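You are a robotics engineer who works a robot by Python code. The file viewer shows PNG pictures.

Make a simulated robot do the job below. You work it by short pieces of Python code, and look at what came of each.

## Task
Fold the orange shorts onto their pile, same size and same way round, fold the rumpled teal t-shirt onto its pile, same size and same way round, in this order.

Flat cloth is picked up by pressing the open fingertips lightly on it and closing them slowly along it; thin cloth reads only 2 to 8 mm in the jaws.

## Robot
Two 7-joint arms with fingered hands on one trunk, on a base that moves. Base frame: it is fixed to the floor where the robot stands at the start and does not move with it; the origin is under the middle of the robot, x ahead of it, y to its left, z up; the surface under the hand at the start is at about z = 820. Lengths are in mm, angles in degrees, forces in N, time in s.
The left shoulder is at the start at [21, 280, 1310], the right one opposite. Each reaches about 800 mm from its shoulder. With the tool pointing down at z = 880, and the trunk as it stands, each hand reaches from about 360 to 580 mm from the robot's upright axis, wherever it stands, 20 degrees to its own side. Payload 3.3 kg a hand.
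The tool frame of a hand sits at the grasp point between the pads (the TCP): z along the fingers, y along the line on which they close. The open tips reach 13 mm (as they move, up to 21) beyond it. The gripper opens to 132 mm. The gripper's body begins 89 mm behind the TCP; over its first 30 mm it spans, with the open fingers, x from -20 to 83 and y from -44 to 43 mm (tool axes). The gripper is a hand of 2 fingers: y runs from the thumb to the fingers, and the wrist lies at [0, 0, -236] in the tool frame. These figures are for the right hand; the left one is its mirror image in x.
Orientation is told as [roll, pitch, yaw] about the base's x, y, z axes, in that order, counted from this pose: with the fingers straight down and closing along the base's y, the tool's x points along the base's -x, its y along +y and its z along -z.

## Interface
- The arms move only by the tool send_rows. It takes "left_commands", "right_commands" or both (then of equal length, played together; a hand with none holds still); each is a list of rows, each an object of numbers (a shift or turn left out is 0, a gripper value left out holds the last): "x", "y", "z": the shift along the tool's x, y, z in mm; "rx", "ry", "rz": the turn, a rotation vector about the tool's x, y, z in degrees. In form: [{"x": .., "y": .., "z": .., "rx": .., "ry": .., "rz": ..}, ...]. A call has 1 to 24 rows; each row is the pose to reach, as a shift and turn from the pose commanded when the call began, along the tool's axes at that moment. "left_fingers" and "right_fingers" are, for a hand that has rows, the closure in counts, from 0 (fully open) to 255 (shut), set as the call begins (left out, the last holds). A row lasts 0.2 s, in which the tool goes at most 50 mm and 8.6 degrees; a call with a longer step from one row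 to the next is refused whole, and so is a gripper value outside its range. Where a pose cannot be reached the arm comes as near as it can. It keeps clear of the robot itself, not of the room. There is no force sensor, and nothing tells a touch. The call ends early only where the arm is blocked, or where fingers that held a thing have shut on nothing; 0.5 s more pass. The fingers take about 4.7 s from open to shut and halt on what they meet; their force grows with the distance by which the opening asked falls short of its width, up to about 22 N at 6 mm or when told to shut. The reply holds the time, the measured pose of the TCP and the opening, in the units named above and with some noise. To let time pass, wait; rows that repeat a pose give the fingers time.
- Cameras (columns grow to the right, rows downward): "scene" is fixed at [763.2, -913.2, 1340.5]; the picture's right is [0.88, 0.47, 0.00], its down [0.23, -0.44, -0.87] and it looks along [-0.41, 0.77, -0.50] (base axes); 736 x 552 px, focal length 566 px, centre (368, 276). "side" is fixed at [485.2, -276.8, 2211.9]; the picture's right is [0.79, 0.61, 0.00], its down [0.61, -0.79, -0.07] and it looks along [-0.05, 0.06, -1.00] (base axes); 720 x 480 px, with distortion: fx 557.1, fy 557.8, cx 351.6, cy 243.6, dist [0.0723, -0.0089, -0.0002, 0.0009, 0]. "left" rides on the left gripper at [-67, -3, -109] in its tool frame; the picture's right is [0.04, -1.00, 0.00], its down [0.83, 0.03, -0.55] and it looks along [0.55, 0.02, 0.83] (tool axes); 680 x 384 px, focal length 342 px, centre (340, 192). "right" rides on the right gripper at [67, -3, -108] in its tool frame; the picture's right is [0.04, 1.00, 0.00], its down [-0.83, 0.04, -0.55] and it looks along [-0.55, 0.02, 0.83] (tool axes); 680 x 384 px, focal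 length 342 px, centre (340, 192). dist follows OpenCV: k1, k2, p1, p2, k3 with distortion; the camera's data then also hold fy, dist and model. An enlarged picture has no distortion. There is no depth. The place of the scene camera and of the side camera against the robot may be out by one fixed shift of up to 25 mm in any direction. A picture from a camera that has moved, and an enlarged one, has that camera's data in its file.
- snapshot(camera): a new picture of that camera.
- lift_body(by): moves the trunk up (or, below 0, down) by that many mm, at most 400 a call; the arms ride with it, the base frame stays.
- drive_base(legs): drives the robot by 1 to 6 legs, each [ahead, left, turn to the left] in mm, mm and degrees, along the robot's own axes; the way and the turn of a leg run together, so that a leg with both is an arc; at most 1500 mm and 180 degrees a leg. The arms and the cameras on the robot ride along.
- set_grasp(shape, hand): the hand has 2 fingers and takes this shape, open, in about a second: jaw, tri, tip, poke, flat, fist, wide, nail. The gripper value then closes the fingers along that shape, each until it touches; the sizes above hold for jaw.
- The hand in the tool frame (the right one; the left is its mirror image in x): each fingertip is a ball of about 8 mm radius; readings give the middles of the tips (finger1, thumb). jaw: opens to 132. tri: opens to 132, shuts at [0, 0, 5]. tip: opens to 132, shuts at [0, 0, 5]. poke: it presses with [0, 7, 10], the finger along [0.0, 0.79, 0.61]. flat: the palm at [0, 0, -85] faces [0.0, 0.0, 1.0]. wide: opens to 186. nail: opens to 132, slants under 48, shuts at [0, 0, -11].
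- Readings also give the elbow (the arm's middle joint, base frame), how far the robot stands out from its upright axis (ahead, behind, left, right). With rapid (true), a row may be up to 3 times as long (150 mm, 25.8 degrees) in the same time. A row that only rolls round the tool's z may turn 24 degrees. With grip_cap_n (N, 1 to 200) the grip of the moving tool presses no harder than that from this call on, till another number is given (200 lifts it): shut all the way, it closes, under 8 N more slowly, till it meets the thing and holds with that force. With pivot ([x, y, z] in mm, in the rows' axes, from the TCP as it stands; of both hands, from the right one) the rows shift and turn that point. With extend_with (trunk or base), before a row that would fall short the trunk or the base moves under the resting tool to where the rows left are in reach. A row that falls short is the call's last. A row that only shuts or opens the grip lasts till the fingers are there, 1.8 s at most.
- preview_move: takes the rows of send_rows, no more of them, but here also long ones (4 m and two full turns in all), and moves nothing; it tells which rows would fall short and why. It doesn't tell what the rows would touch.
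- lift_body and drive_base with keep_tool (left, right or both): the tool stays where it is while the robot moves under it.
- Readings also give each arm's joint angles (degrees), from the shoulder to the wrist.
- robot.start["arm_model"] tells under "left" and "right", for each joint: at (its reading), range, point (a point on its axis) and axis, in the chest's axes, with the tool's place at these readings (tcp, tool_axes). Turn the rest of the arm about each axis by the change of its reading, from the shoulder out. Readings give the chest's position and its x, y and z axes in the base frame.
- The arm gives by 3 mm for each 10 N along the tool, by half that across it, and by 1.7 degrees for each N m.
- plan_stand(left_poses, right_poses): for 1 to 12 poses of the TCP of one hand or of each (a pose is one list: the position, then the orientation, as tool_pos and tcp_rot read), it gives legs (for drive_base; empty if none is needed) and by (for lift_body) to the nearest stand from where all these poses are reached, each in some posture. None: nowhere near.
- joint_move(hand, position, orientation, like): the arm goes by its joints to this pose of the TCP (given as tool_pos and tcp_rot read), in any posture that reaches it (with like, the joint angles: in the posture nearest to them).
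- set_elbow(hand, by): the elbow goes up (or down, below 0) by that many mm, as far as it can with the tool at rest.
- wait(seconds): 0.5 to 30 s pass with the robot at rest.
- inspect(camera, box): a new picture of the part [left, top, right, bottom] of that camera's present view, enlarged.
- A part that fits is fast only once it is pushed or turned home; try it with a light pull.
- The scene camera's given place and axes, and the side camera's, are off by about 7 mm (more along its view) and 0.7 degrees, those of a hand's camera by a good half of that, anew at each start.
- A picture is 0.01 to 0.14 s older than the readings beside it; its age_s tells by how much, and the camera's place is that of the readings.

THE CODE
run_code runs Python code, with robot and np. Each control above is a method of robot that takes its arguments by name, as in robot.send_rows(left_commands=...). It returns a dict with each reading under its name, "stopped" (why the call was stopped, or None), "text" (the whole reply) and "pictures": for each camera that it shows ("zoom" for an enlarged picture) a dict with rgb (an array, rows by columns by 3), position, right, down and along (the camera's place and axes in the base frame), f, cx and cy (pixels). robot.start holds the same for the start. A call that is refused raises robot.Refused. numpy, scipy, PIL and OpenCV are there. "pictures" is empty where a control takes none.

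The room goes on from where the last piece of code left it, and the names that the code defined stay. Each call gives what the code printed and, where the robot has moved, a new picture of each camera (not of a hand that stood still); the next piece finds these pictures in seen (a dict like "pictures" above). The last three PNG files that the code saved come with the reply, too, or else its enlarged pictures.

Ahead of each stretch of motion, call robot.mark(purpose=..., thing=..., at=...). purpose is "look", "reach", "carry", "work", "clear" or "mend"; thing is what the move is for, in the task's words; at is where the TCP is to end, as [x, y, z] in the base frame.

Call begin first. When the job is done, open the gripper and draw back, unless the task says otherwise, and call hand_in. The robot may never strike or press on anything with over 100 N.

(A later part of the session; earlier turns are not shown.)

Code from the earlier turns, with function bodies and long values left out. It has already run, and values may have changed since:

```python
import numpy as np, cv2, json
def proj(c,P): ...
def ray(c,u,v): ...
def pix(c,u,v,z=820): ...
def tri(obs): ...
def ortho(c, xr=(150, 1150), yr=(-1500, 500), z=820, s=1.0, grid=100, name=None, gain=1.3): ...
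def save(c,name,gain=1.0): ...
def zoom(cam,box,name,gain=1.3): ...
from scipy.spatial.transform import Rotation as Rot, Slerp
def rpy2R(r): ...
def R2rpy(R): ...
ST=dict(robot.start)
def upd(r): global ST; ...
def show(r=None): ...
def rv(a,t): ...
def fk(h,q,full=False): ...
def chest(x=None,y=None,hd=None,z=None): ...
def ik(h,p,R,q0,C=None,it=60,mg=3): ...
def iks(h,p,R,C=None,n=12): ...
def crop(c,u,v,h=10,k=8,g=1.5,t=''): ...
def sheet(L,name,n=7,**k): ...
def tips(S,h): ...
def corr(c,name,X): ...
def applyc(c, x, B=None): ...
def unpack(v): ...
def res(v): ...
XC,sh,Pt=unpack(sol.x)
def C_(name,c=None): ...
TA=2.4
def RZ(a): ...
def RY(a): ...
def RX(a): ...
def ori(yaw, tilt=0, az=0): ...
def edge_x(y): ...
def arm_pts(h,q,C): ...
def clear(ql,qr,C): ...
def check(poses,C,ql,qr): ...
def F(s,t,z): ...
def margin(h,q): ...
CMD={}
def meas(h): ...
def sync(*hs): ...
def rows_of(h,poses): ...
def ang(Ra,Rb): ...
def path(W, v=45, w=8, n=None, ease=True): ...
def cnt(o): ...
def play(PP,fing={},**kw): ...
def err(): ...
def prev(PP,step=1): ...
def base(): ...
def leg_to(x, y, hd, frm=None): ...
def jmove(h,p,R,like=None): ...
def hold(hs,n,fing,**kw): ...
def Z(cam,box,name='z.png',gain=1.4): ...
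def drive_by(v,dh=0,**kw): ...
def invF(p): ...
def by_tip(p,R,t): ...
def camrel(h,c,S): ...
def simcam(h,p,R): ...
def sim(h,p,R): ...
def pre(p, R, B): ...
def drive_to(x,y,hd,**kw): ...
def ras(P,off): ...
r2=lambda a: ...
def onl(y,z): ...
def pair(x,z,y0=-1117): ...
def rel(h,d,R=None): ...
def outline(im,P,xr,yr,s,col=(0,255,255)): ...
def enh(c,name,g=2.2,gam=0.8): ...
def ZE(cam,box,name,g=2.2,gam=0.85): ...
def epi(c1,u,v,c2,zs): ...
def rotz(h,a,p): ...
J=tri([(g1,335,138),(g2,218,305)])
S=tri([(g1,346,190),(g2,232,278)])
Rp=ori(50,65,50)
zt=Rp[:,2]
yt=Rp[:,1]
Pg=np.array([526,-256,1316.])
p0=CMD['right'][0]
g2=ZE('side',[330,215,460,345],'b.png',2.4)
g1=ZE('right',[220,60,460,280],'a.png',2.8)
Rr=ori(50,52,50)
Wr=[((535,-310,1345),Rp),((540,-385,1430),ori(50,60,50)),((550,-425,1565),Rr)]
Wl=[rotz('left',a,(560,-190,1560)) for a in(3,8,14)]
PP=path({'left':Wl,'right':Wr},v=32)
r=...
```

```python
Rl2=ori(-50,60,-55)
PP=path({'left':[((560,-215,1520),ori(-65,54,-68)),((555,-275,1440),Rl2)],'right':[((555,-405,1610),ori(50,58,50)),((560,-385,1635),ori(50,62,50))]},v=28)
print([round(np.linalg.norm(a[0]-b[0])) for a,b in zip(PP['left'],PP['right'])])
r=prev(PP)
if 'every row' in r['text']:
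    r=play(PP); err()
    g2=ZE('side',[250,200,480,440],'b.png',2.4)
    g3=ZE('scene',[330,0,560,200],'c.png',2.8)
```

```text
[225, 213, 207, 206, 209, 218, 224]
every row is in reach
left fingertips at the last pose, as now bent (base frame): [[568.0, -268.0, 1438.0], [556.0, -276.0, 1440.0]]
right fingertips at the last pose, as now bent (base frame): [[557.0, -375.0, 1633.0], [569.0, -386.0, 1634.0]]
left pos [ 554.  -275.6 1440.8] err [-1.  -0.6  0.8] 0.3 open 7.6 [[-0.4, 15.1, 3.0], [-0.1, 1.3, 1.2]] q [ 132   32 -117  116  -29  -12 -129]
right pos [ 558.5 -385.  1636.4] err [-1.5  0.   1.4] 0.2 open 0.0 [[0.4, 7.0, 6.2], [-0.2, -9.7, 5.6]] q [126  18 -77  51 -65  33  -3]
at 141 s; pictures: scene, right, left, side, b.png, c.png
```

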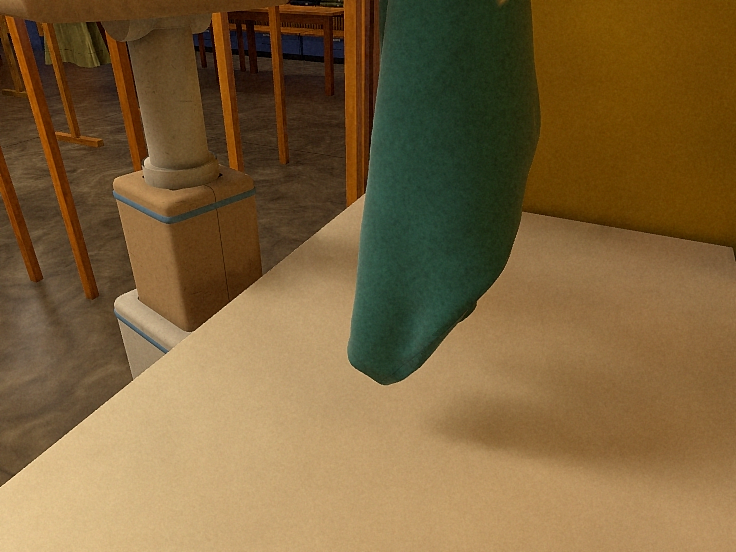

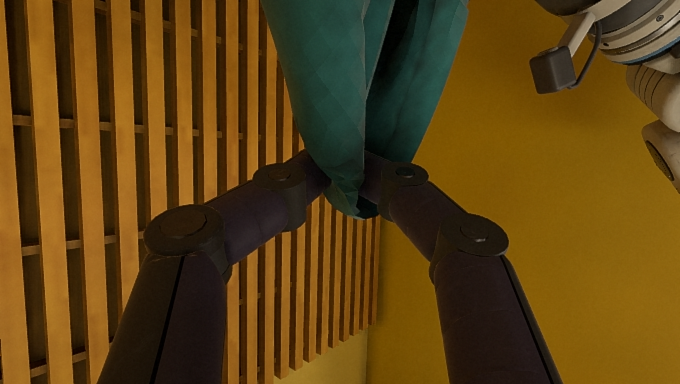

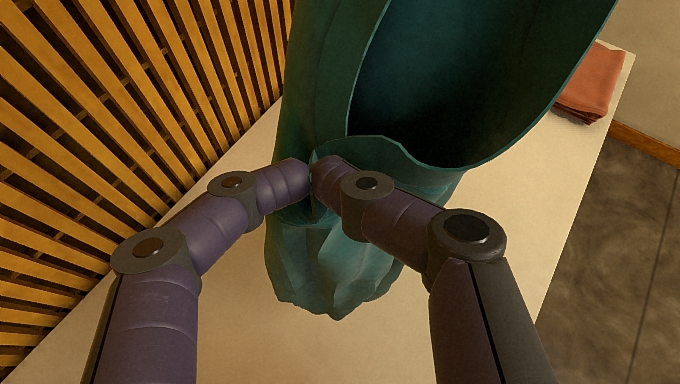

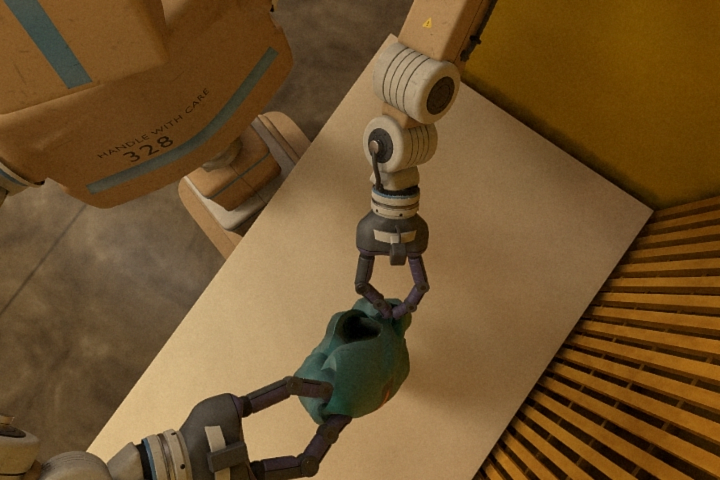

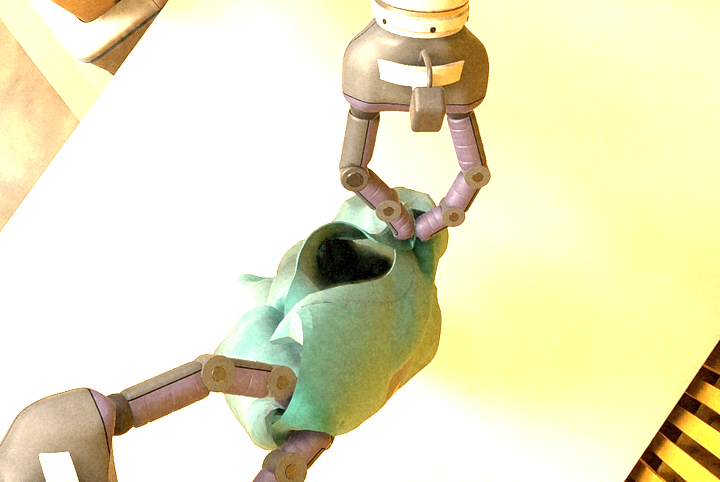

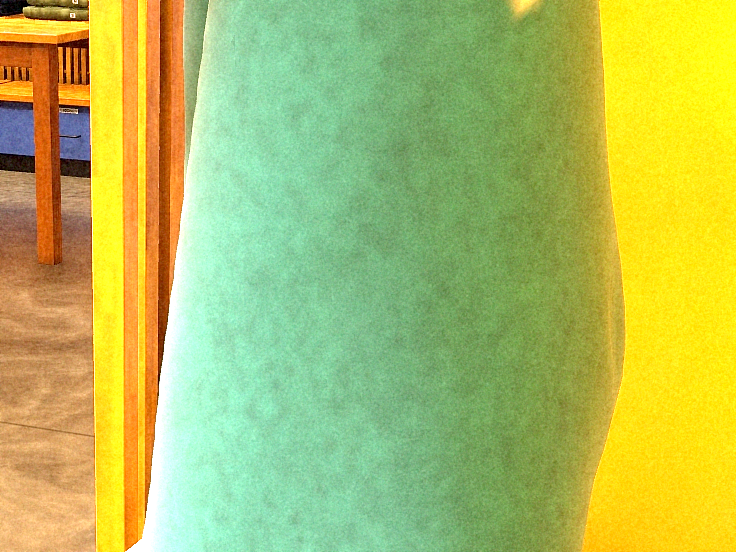

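```python
robot.mark(purpose='reach',thing='teal t-shirt',at=[545,-300,1250])
def roll(R,a): return R@RZ(a)
Rq=ori(120,65,-60)
p0=CMD['left'][0]; z0=Rl2[:,2]
# first let go while backing off a little
PP={'left':[(p0-z0*d,Rl2) for d in(0,0,2,8,20,40)]}
r=play(PP,{'left':cnt(48)})
Rm=ori(35,62,-58)
PP=path({'left':[((505,-195,1395),Rm),((480,-185,1310),Rq)]},w=8.3)
r=prev(PP)
if 'every row' in r['text']: r=play(PP); err()
```

```text
every row is in reach
left fingertips at the last pose, as now bent (base frame): [[454.0, -205.0, 1308.0], [511.0, -173.0, 1308.0]]
left pos [ 479.5 -184.  1310. ] err [-0.5  1.   0. ] 0.2 open 49.2 [[0.0, 32.4, 5.1], [-0.2, -33.1, 4.9]] q [ 104   63 -121  141   -6  -30    2]
right pos [ 558.6 -383.7 1636.7] err [-1.4  1.3  1.7] 0.2 open 0.0 [[0.4, 7.0, 6.2], [-0.2, -9.7, 5.6]] q [126  18 -78  51 -65  33  -3]
at 150 s; pictures: scene, left, side
```

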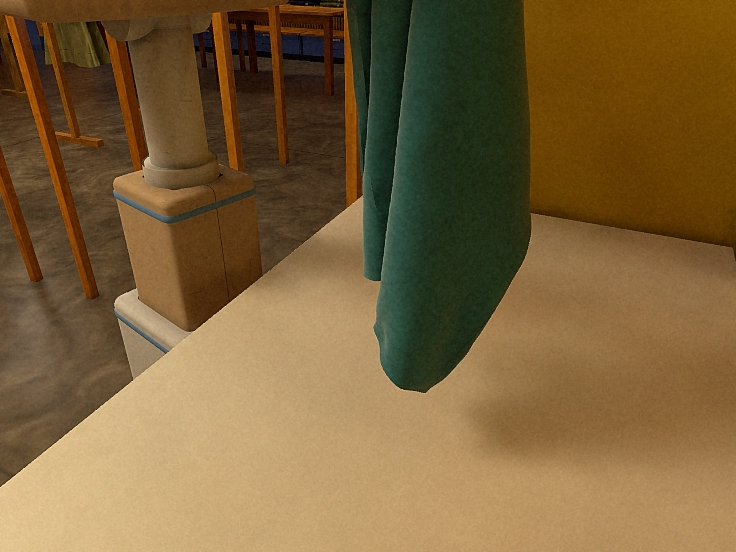

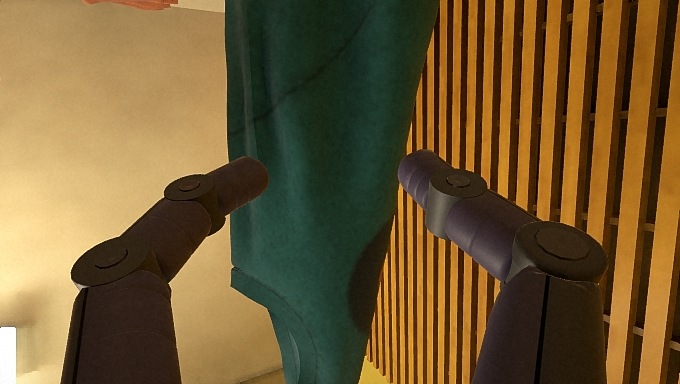

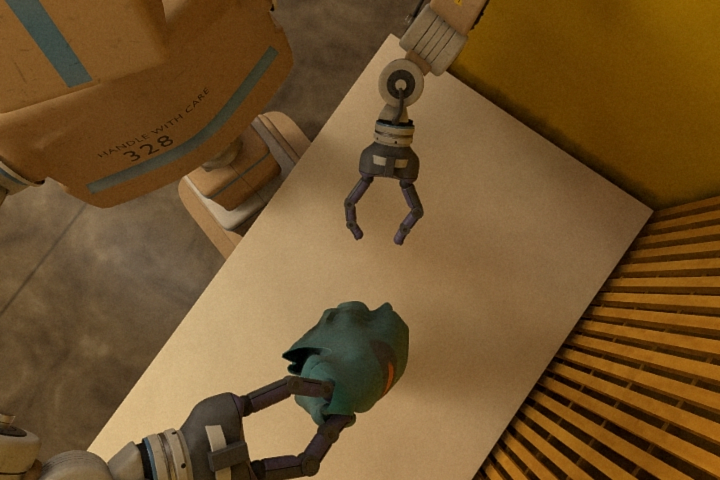

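```python
g1=ZE('left',[150,60,400,330],'a.png',2.8)
g2=ZE('side',[265,285,425,435],'b.png',2.4)
g3=ZE('scene',[300,0,560,300],'c.png',2.8)
```

```text
at 151 s; pictures: a.png, b.png, c.png
```

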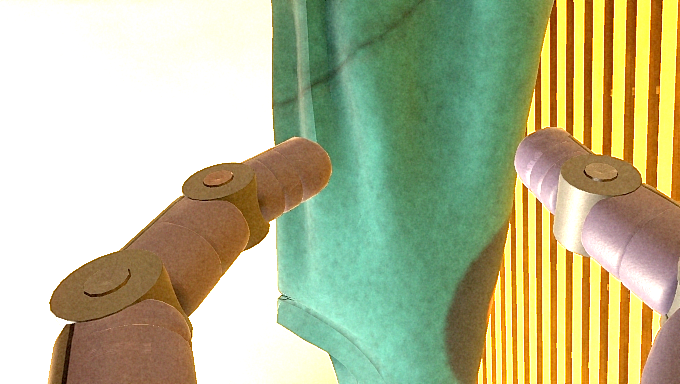

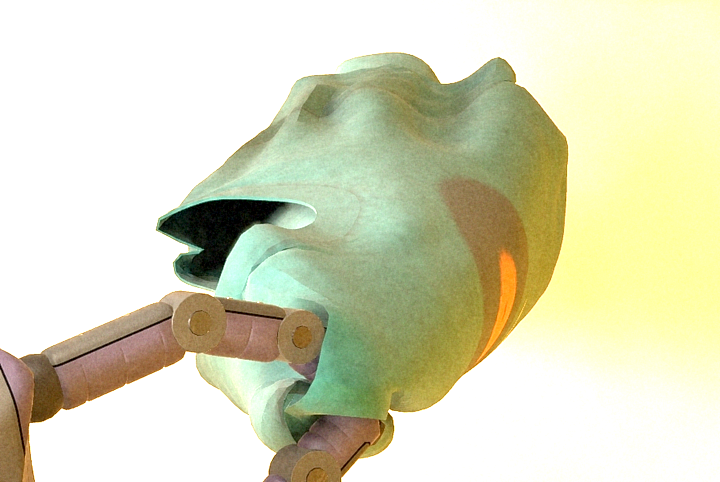

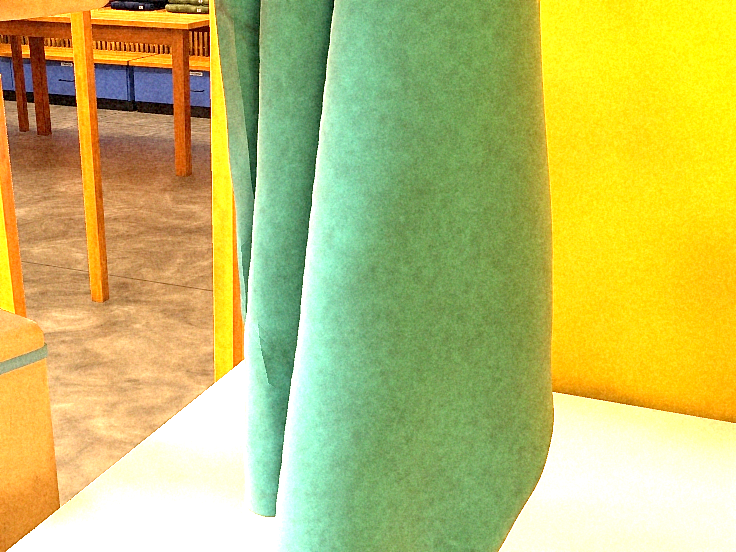

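```python
Rq=ori(132,65,-48)
PP=path({'left':[((508,-235,1315),Rq)],'right':[rotz('right',-62,(635,-400,1635))]},w=5.5)
r=prev(PP)
if 'every row' in r['text']:
    r=play(PP); err()
```

```text
right hand would fall short: row 13 (row 13: the arm would meet the robot's body; short by 4.0 mm and 4.0 degrees; another posture of the arm reaches the last pose; with extend_with the robot looks for a place from which the rows are in reach)
left fingertips at the last pose, as now bent (base frame): [[487.0, -260.0, 1313.0], [535.0, -216.0, 1313.0]]
right fingertips at the last pose, as now bent (base frame): [[641.0, -394.0, 1634.0], [637.0, -410.0, 1634.0]]
at 151 s; pictures: scene, side
```

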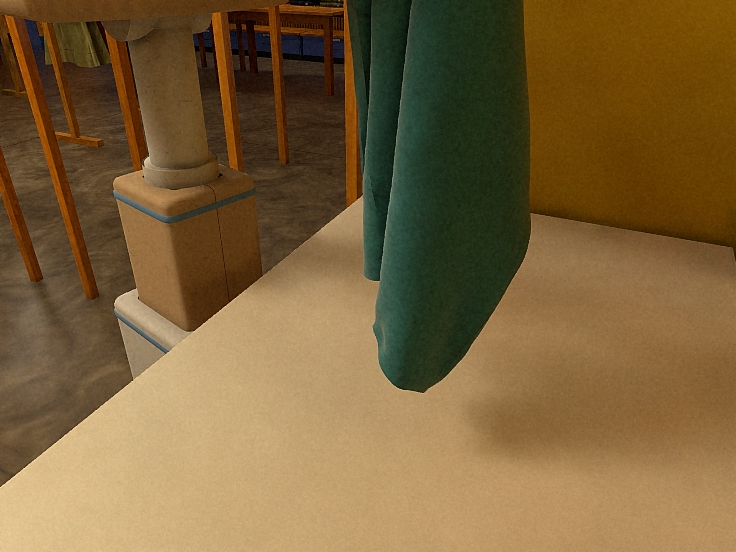

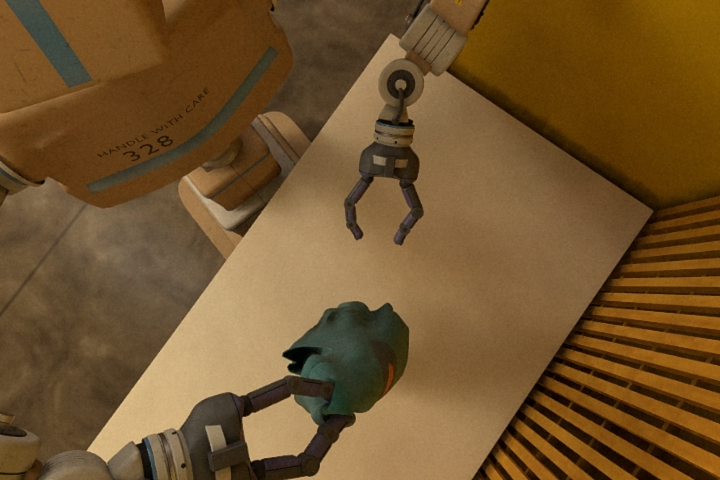

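```python
PP=path({'left':[((508,-255,1315),Rq)],'right':[rotz('right',-58,(630,-430,1635))]},w=5.5)
r=prev(PP)
if 'every row' in r['text']:
    r=play(PP); err()
```

```text
every row is in reach
left fingertips at the last pose, as now bent (base frame): [[487.0, -280.0, 1313.0], [535.0, -236.0, 1313.0]]
right fingertips at the last pose, as now bent (base frame): [[636.0, -423.0, 1634.0], [633.0, -439.0, 1634.0]]
left pos [ 508.4 -254.1 1314.9] err [ 0.4  0.9 -0.1] 0.1 open 49.2 [[0.0, 32.4, 5.1], [-0.2, -33.1, 4.9]] q [ 108   35 -119  134  -18  -53   35]
right pos [ 629.  -429.2 1636.7] err [-1.   0.8  1.7] 0.2 open 0.0 [[0.4, 7.0, 6.2], [-0.2, -9.7, 5.6]] q [133  -4 -85  40 -75 -13  38]
at 154 s; pictures: scene, right, left, side
```

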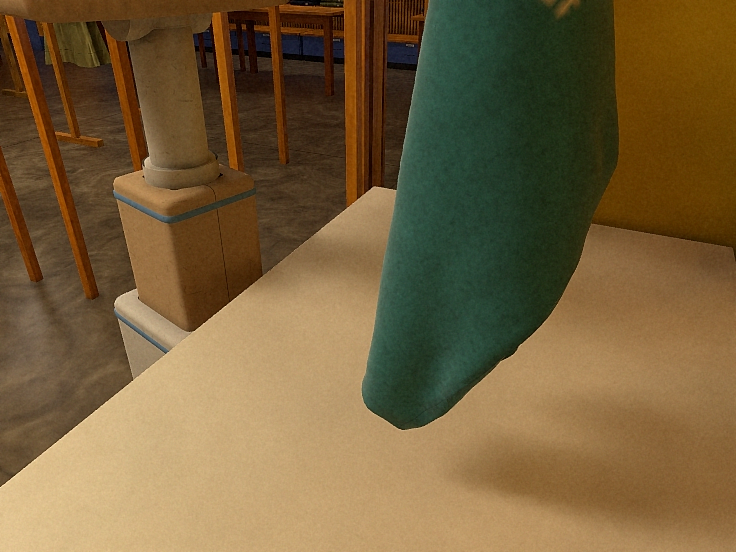

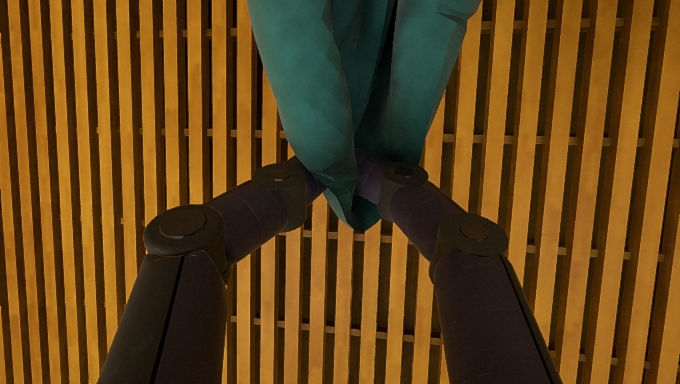

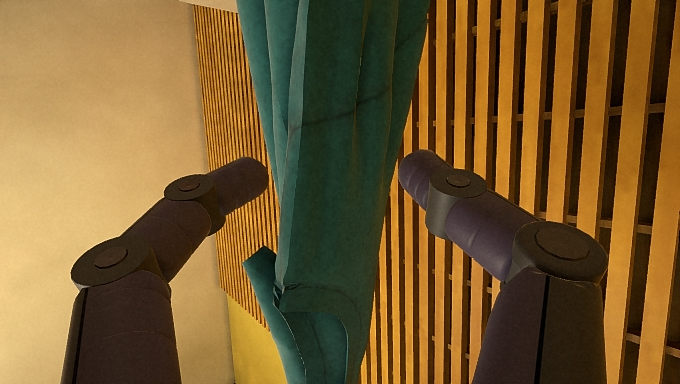

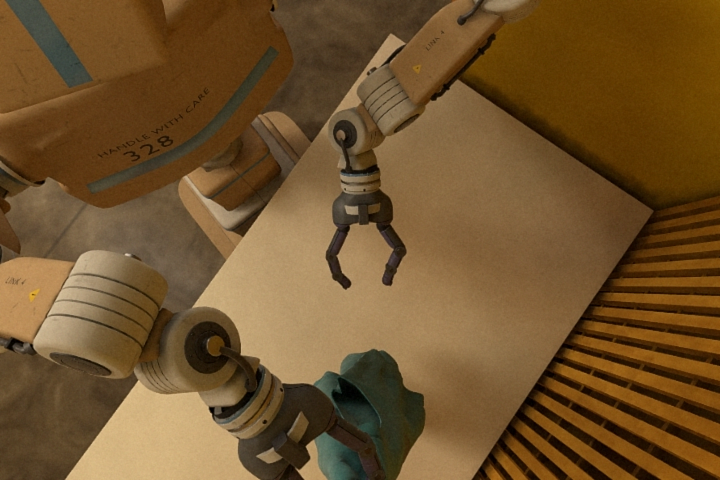

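```python
g1=ZE('left',[200,80,420,330],'a.png',3.2)
g2=ZE('side',[300,335,440,450],'b.png',2.8)
print(ST['left_elbow'])
c=C_('left')
for u,v in((291,127),(280,290)):
  d=ray(c,u,v)
  for t in(220,240,260,280,300):
    p=c['position']+t*d; print(t,np.round(p),np.round(proj(g2,p)))
```

```text
[411.0, 136.0, 1544.0]
220 [ 548. -342. 1290.] [282.   7.]
240 [ 559. -359. 1289.] [278.  59.]
260 [ 570. -376. 1288.] [274. 112.]
280 [ 581. -393. 1287.] [269. 164.]
300 [ 592. -409. 1287.] [265. 217.]
220 [ 527. -333. 1388.] [250. -25.]
240 [ 536. -349. 1396.] [242.  31.]
260 [ 545. -365. 1405.] [233.  88.]
280 [ 554. -381. 1413.] [224. 147.]
300 [ 563. -397. 1421.] [216. 207.]
at 156 s; pictures: a.png, b.png
```

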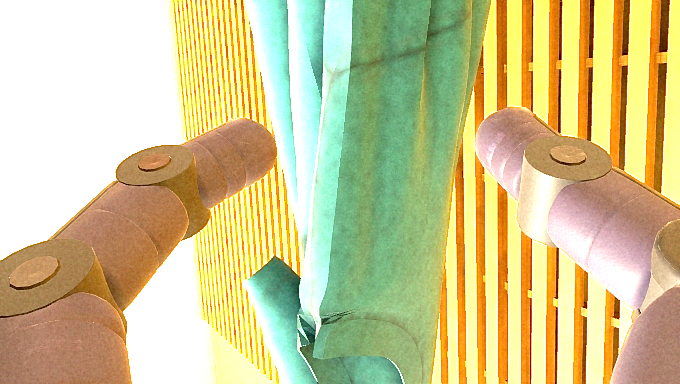

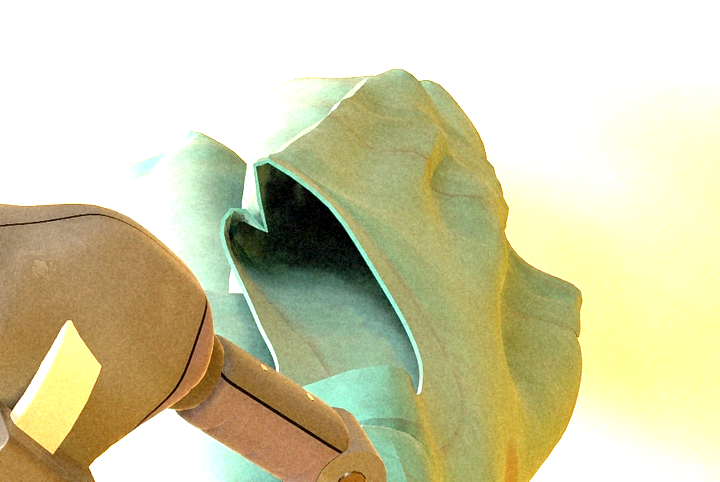

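```python
def snap(cam):
    r=robot.snapshot(camera=cam); c=applyc(r['pictures'][cam],XC[cam]); c['t']=r['time_s']; return c
def teal(c):
    im=c['rgb'].astype(int); return (im[...,1]>im[...,0]*1.15+2)&(im[...,2]>im[...,0]*0.9)
for i in range(6):
    c=snap('left'); m=teal(c)[127,200:450]; w=np.where(m)[0]+200; print(c['t'],w.min(),w.max())
g1=ZE('left',[200,80,420,330],'a.png',3.2)
g2=ZE('side',[300,335,440,450],'b.png',2.8)
```

```text
Traceback (most recent call last):
  File "code69", line 7, in <module>
    c=snap('left'); m=teal(c)[127,200:450]; w=np.where(m)[0]+200; print(c['t'],w.min(),w.max())
  File "code69", line 3, in snap
    r=robot.snapshot(camera=cam); c=applyc(r['pictures'][cam],XC[cam]); c['t']=r['time_s']; return c
                                                                               ~^^^^^^^^^^
KeyError: 'time_s'
at 156 s; pictures: none, as the robot has not moved
```

```python
def snap(cam):
    r=robot.snapshot(camera=cam); return applyc(r['pictures'][cam],XC[cam])
def teal(c):
    im=c['rgb'].astype(int); return (im[...,1]>im[...,0]*1.15+2)&(im[...,2]>im[...,0]*0.9)
for i in range(8):
    c=snap('left'); m=teal(c)[127,200:450]; w=np.where(m)[0]+200; print(w.min(),w.max())
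g1=ZE('left',[200,80,420,330],'a.png',3.2)
g2=ZE('side',[300,335,440,450],'b.png',2.8)
for h in('left','right'):
    print(h,[np.round(proj(snap('side'),t),1) for t in tips(ST,h)])
g3=ZE('side',[310,240,420,320],'c.png',1.8); print([np.round(proj(g3,t),1) for t in tips(ST,'left')])
```

```text
260 386
260 387
260 387
260 386
260 386
260 387
260 386
260 386
left [array([345.8, 282.8]), array([386.6, 279.7])]
right [array([370.7, 489.4]), array([358.5, 502. ])]
[array([244.1, 257.9]), array([490.2, 239.2])]
at 156 s; pictures: a.png, b.png, c.png
```

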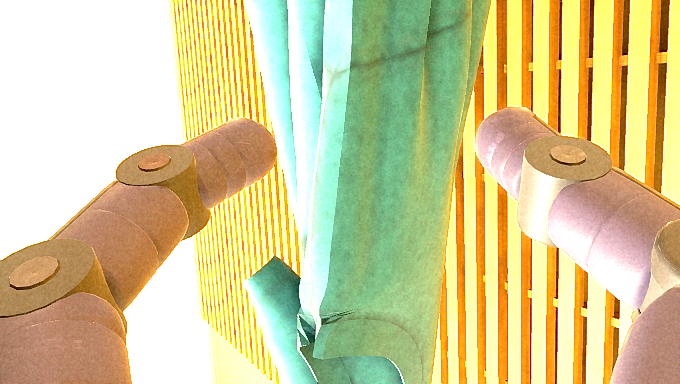

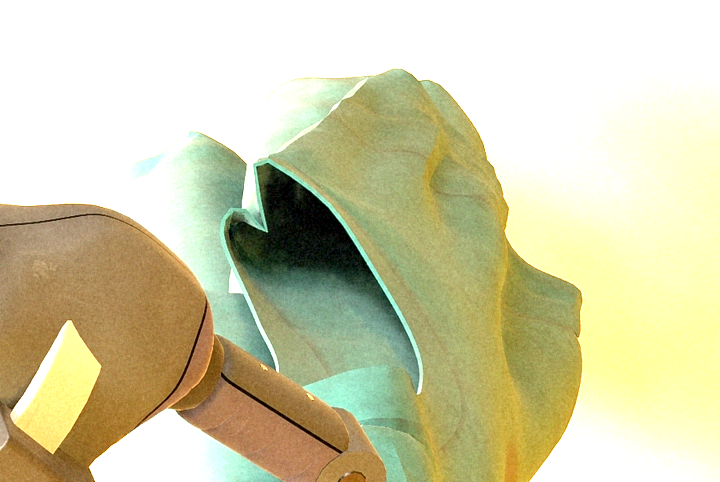

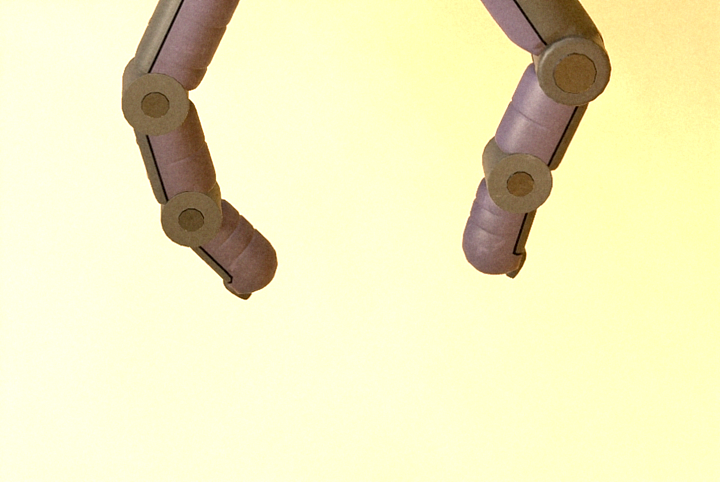

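```python
gA=g1
Rq=ori(142,65,-38)
PP=path({'left':[((522,-345,1335),Rq)]},v=35)
r=prev(PP)
if 'every row' in r['text']:
    r=play(PP); err()
    g1=ZE('left',[220,40,460,330],'a.png',3.2)
```

```text
every row is in reach
left fingertips at the last pose, as now bent (base frame): [[506.0, -373.0, 1333.0], [546.0, -322.0, 1334.0]]
left pos [ 521.6 -345.4 1335.4] err [-0.4 -0.4  0.4] 0.1 open 49.2 [[0.0, 32.4, 5.1], [-0.2, -33.1, 4.9]] q [ 115    2 -112  115  -58  -50   87]
right pos [ 628.2 -431.4 1636.8] err [-1.8 -1.4  1.8] 0.1 open 0.0 [[0.4, 7.0, 6.2], [-0.2, -9.7, 5.6]] q [133  -4 -85  40 -75 -13  38]
at 158 s; pictures: scene, left, side, a.png
```

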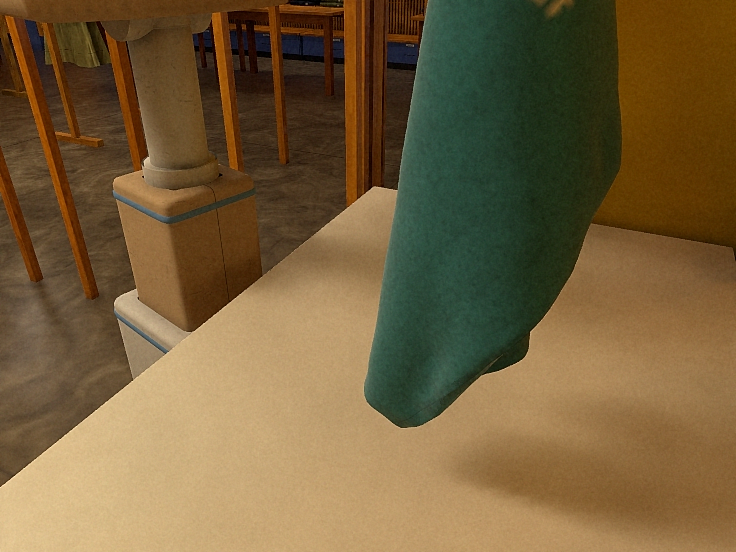

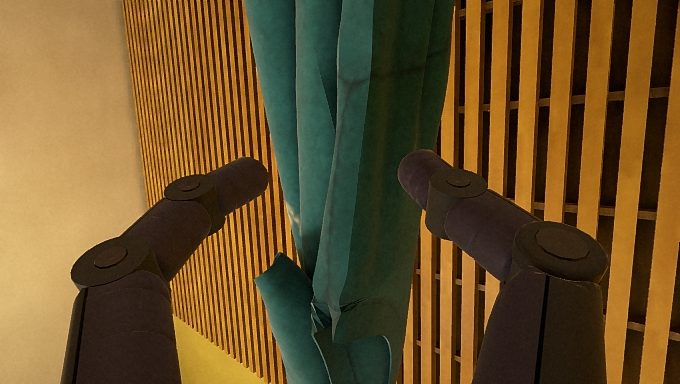

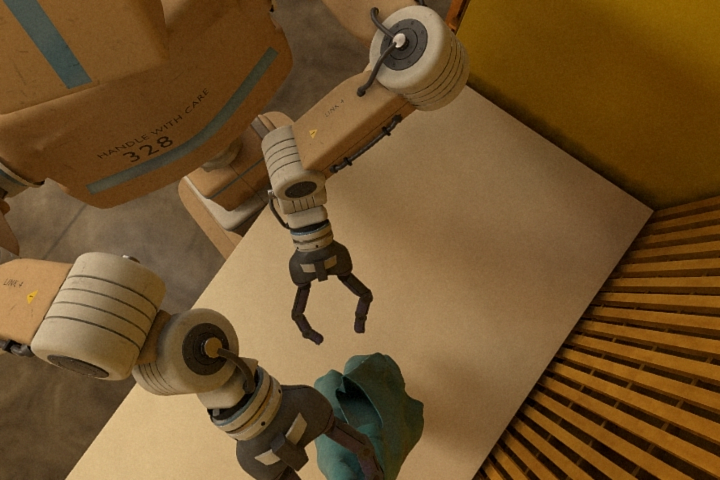

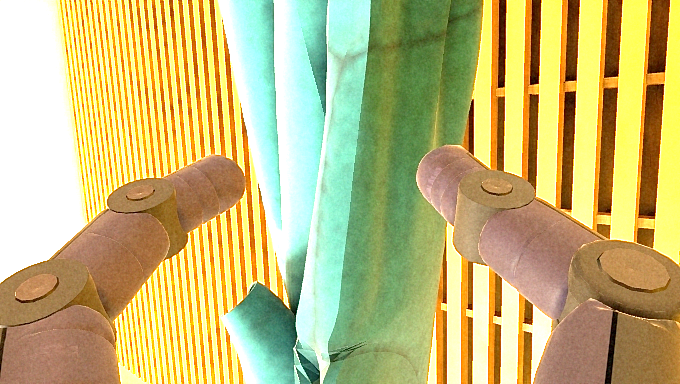

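```python
print(tri([(gA,334,72),(g1,344,59)]), tri([(gA,349,67),(g1,366,53)]))
print('collar',tri([(gA,320,318),(g1,329,353)]))
g2=ZE('side',[300,335,440,450],'b.png',2.8)
print('collar',tri([(C_('left'),333,343),(g2,262,172)]))
c=C_('left'); d=ray(c,348,84)
for t in(180,200,220,240): p=c['position']+t*d; print(t,np.round(p),np.round(proj(g2,p)))
```

```text
(array([ 600.8, -400.6, 1286.1]), [array([-0.8, -1.6]), array([0.8, 2. ])]) (array([ 603.3, -389.7, 1284.4]), [array([-0.5, -1.1]), array([0.5, 1.4])])
collar (array([ 585.5, -405.8, 1428.1]), [array([-0.1,  0.3]), array([ 0. , -0.4])])
collar (array([ 564.2, -380.7, 1433.7]), [array([ 8. , -0.9]), array([-14.2,   2.3])])
180 [ 568. -372. 1292.] [276. 101.]
200 [ 583. -384. 1289.] [289. 151.]
220 [ 599. -396. 1286.] [302. 200.]
240 [ 615. -408. 1282.] [316. 249.]
at 160 s; pictures: b.png
```

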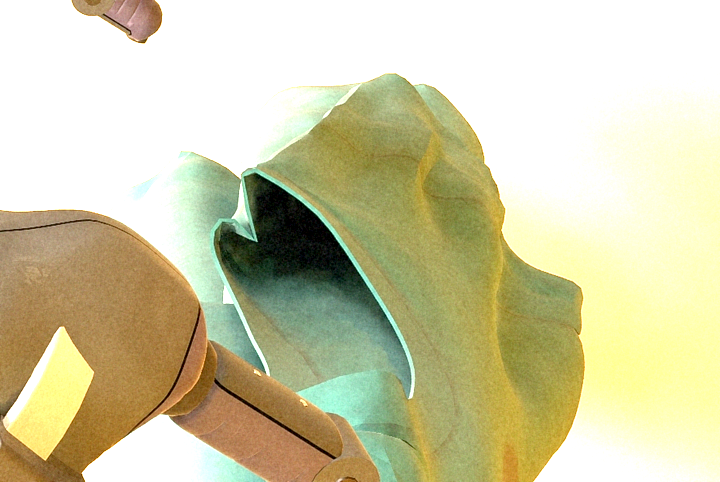

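```python
g1=ZE('left',[220,40,460,370],'a.png',3.2)
g2=ZE('side',[320,340,400,410],'b.png',2.4)
g2b=ZE('side',[300,335,440,450],'c.png',2.8)
```

```text
at 160 s; pictures: a.png, b.png, c.png
```

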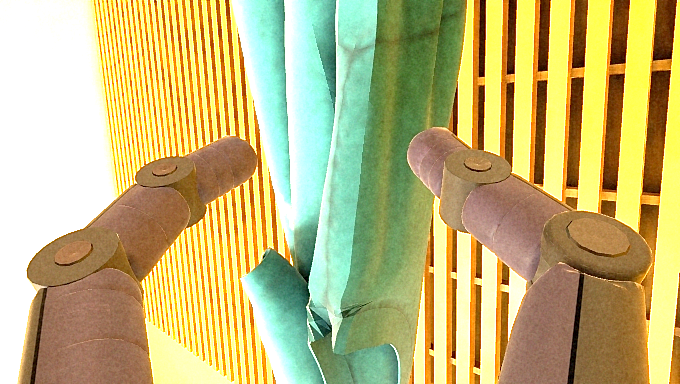

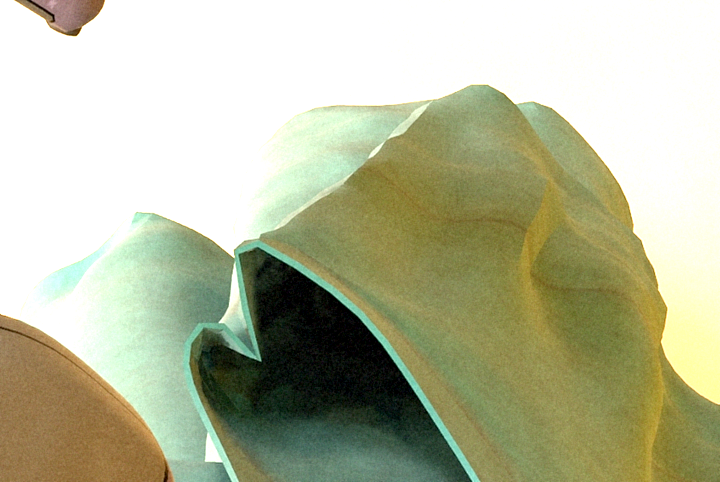

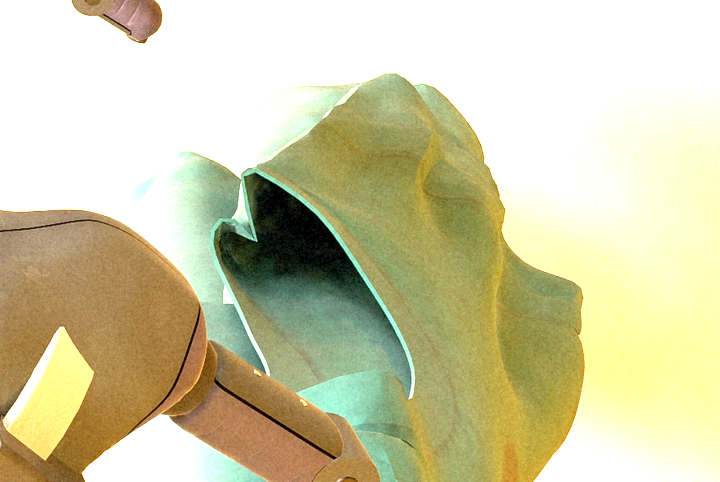

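```python
print('facet',tri([(g1,375,43),(g2,368,160)]))
print('collar tip',tri([(g1,333,353),(g2,243,243)]))
print('back tip',tri([(g1,243,277),(g2,138,213)]))
for t in(170,180,190): print(np.round(g1['position']+t*ray(g1,354,51)))
```

```text
facet (array([ 585.6, -368.1, 1286.8]), [array([ 3.8, -0.3]), array([-7.1,  2.3])])
collar tip (array([ 561.7, -381.4, 1433.1]), [array([ 3.9, -0.5]), array([-9.6,  1.5])])
back tip (array([ 537.3, -400.5, 1388.4]), [array([23.1, -4.1]), array([-49.4,  -2.4])])
[ 561. -364. 1294.]
[ 569. -370. 1292.]
[ 577. -376. 1290.]
at 160 s; pictures: none, as the robot has not moved
```

```python
Rq=ori(147,65,-33); zt=Rq[:,2]
Pg=np.array([580,-379,1304.])
PP=path({'left':[(Pg-25*zt,Rq),(Pg+17*zt,Rq)]},v=22)
r=prev(PP)
if 'every row' in r['text']:
    r=play(PP); err()
    g2=ZE('side',[300,335,440,450],'b.png',2.6)
```

```text
every row is in reach
left fingertips at the last pose, as now bent (base frame): [[579.0, -417.0, 1295.0], [614.0, -362.0, 1295.0]]
left pos [ 593.1 -387.9 1297.4] err [ 0.2 -0.5  0.6] 0.2 open 49.2 [[0.0, 32.4, 5.1], [-0.2, -33.1, 4.9]] q [ 108   -5 -119   90  -41  -45   71]
right pos [ 628.5 -431.4 1636.8] err [-1.5 -1.4  1.8] 0.2 open 0.0 [[0.4, 7.0, 6.2], [-0.2, -9.7, 5.6]] q [133  -4 -85  40 -75 -13  38]
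at 162 s; pictures: scene, left, side, b.png
```

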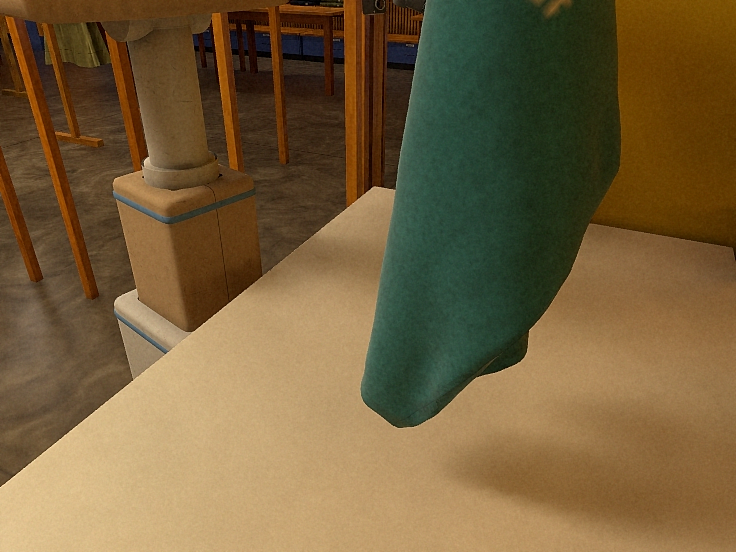

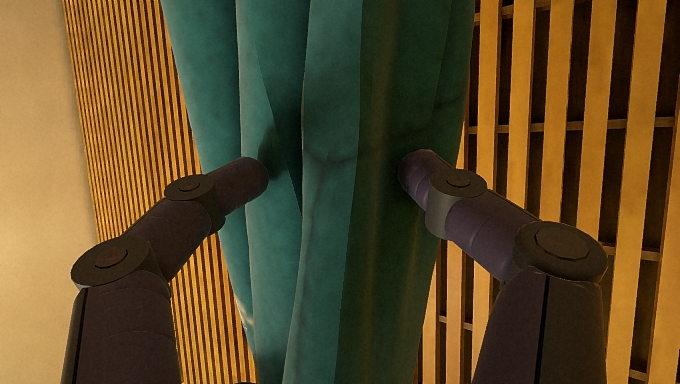

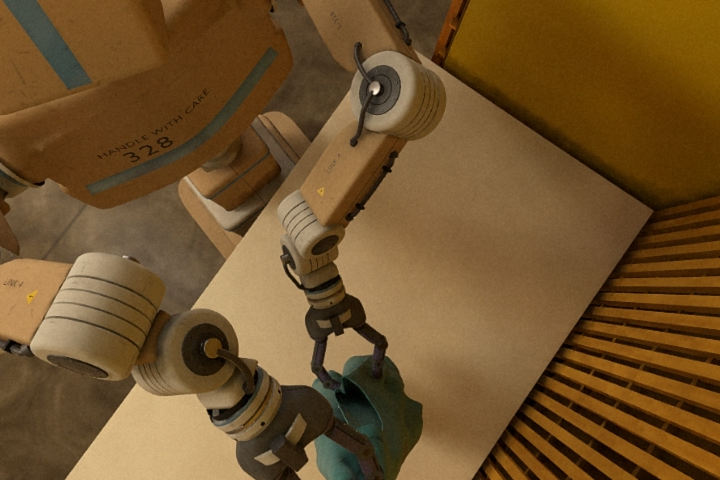

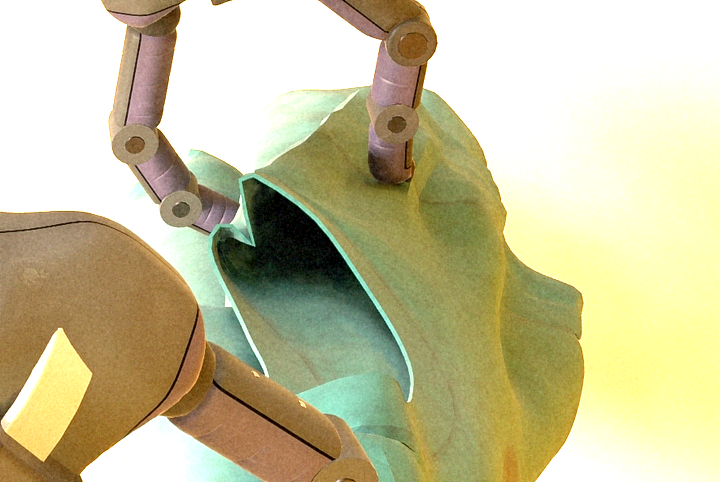

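```python
p0=CMD['left'][0]
PP={'left':[(p0-zt*d,Rq) for d in(3,5,5,5,4,3,2,1,1,1,1)]}
r=play(PP,{'left':255}); err()
g1=ZE('left',[220,60,460,280],'a.png',3.2)
```

```text
left pos [ 591.7 -387.9 1297.7] err [-0.5 -1.   0.5] 0.1 open 0.0 [[0.2, 9.9, 7.0], [-1.0, -6.5, 5.5]] q [ 108   -5 -119   90  -42  -46   72]
right pos [ 628.5 -431.4 1636.8] err [-1.5 -1.4  1.8] 0.2 open 0.0 [[0.4, 7.0, 6.2], [-0.2, -9.7, 5.6]] q [133  -4 -85  40 -75 -13  38]
at 165 s; pictures: scene, left, side, a.png
```

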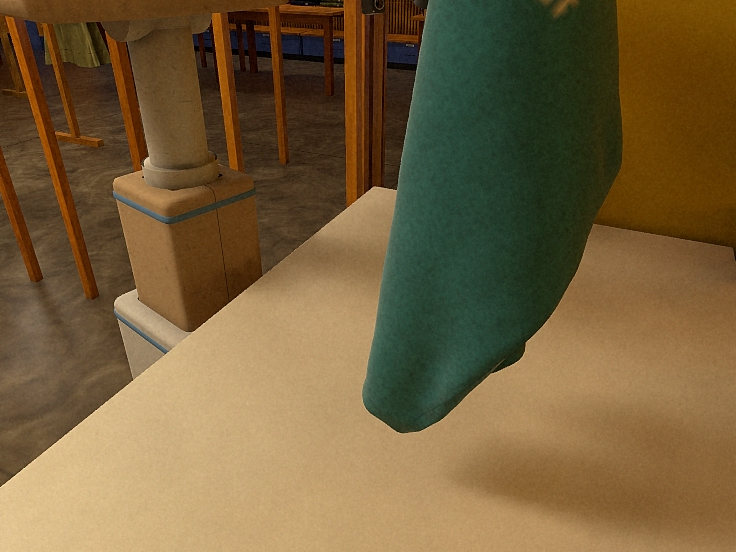

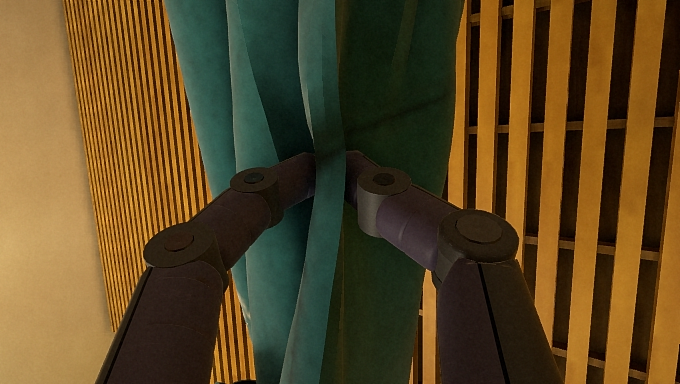

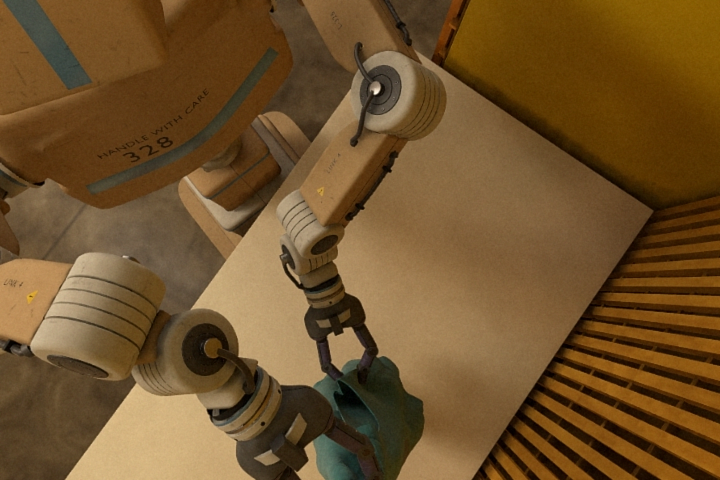

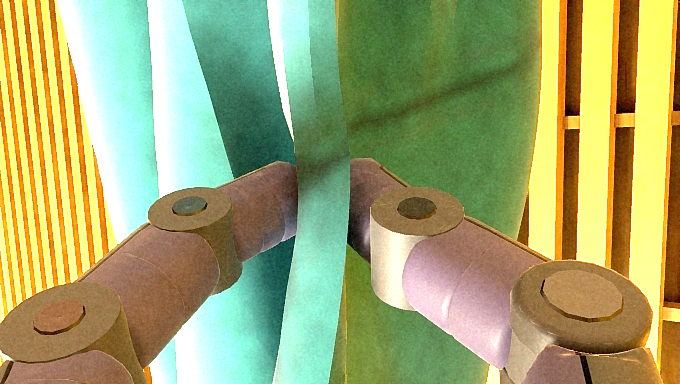

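```python
HD=45; WS=345
def lay(y,z,xc=530,w=WS):
    c=np.array([xc-0.042*(y+300),y,z]); u=RZ(TA)@np.array([1,0,0]); return c-u*w/2,c+u*w/2
B1=(edge_x(-880)-160,-880,HD)
ql,qr=ST['left_joint angles'],ST['right_joint angles']
Y=180+TA
for dy,z,zc,Rl,Rr in((215,1520,1475,ori(Y,45,10),ori(Y,58,70)),(215,1480,1475,ori(Y,40,10),ori(Y,55,65)),(275,1350,1475,ori(Y,28,10),ori(Y,48,50)),(275,1150,1475,ori(Y,15,TA),ori(Y,42,25)),(275,845,1175,ori(Y,15,TA),ori(Y,42,25)),(250,845,1175,ori(Y,10,TA),ori(Y,38,TA))):
    pl,pr=lay(B1[1]+dy,z); ql,qr=check([(pl,Rl,pr,Rr)],chest(*B1,zc),ql,qr)
```

```text
[0. 0. 0. 0.] [144   1 -83  99 -70  11  70] [ 130   46 -108   79  -47   13  -93] [242.  63. 165. 595.]
[0. 0. 0. 0.] [141  -1 -85 100 -70  11  70] [ 128   46 -110   84  -48    6  -92] [235.  54. 164. 595.]
[0. 0. 0. 0.] [125   2 -97 101 -66   7  62] [ 115   29 -117   78  -46  -10  -87] [211.  52. 124. 545.]
[0. 0. 0. 0.] [ 101   -8 -114   85  -56    1   52] [  92    6 -127   51  -47  -17  -86] [142.  58.  86. 351.]
[0. 0. 0. 0.] [ 101   -8 -114   84  -56    1   51] [  91    6 -127   50  -47  -17  -86] [142.  58.  85.  46.]
[0. 0. 7. 1.] [ 101  -15 -114   76  -60    8   51] [  86  -11 -144   22  -59    8  -89] [65. 48. 56. 51.]
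at 165 s; pictures: none, as the robot has not moved
```

```python
pl,pr=lay(B1[1]+220,1540,w=340)
EL=pre(pl,ori(Y,45,10),B1); ER=pre(pr,ori(Y,58,70),B1); print(EL[0],ER[0],R2rpy(EL[1]),R2rpy(ER[1]))
def mix(A,Bb,t): return Slerp([0,1],Rot.from_matrix([A,Bb]))(t).as_matrix()
def spread(n=14):
    l0,r0=CMD['left'],CMD['right']; W={'left':[],'right':[]}
    d0=r0[0]-l0[0]; d1=ER[0]-EL[0]
    for t in np.linspace(0,1,7)[1:]:
        d=d0*(1-t)+d1*t; d*=(np.linalg.norm(d0)*(1-t)+np.linalg.norm(d1)*t-10*np.sin(np.pi*t))/np.linalg.norm(d)
        r=r0[0]*(1-t)+ER[0]*t; r[2]=r0[0][2]*(1-t*t)+ER[0][2]*t*t
        W['right'].append((r,mix(r0[1],ER[1],t))); W['left'].append((r-d,mix(l0[1],EL[1],t)))
    return W
PP=path(spread(),v=32,w=8)
r=prev(PP); print(len(PP['left']))
robot.mark(purpose='work',thing='teal t-shirt',at=[float(a) for a in EL[0]])
if 'every row' in r['text']: r=play(PP); err()
```

```text
[ 391.83953899 -362.15794435 1540.        ] [ 579.80024552 -645.47891568 1540.        ] [ -7.53400835  44.49887264 120.47521803] [-55.94657132  18.85450005 113.48195382]
every row is in reach
left fingertips at the last pose, as now bent (base frame): [[386.0, -372.0, 1534.0], [400.0, -361.0, 1537.0]]
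right fingertips at the last pose, as now bent (base frame): [[582.0, -647.0, 1532.0], [587.0, -640.0, 1546.0]]
17
left pos [ 391.1 -362.1 1540.2] err [-0.7  0.1  0.2] 0.1 open 0.0 [[0.2, 9.9, 7.0], [-1.0, -6.5, 5.5]] q [148   3 -85  97 -68  15  68]
right pos [ 578.9 -645.  1541.6] err [-0.9  0.5  1.6] 0.3 open 0.0 [[0.4, 7.0, 6.2], [-0.7, -8.8, 5.6]] q [ 135   43 -114   76  -46   16  -89]
at 170 s; pictures: scene, right, left, side
```

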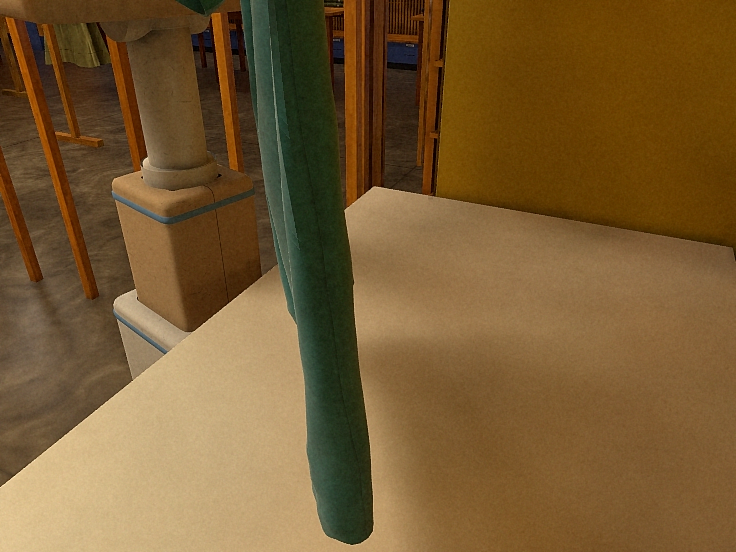

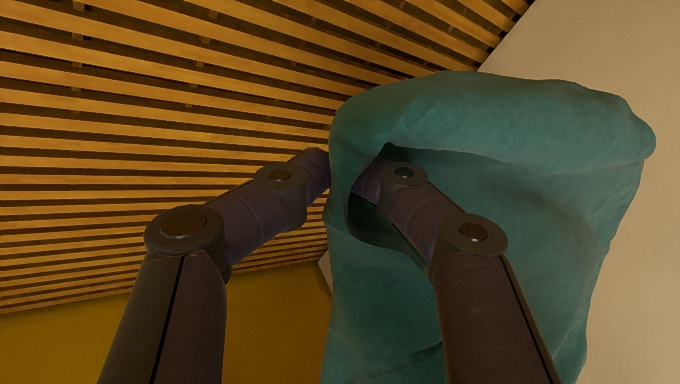

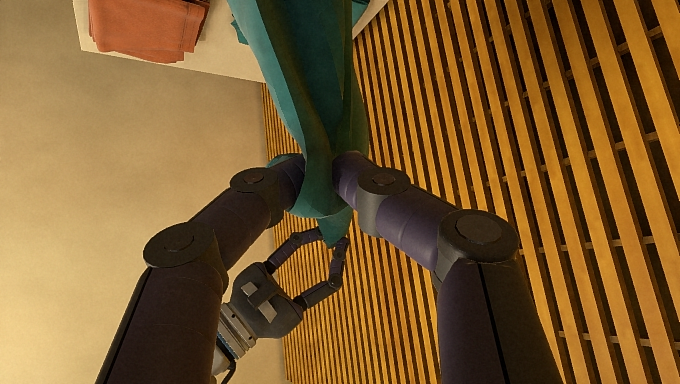

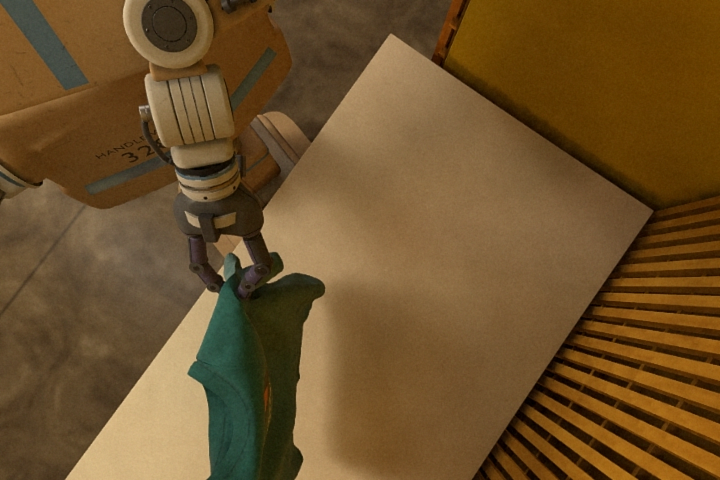

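```python
cs=C_('scene')
for z in(880,900,920,940,960): print(z,pix(cs,345,543,z))
r=drive_to(*B1); err()
```

```text
880 [ 617.7 -640.2  880. ]
900 [ 624.7 -652.1  900. ]
920 [ 631.7 -664.   920. ]
940 [ 638.7 -676.   940. ]
960 [ 645.7 -687.9  960. ]
base [  74.3 -876.2   45.3]
left pos [ 375.5 -659.6 1540.1] err [0. 0. 0.] 0.0 open 0.0 [[-1.1, 8.6, 5.9], [-1.0, -6.5, 5.5]] q [148   3 -85  97 -68  15  68]
right pos [ 714.6 -643.7 1541.5] err [0. 0. 0.] 0.0 open 0.0 [[0.4, 7.0, 6.2], [-0.7, -8.8, 5.6]] q [ 135   43 -113   77  -46   16  -89]
at 176 s; pictures: scene, right, left, side
```

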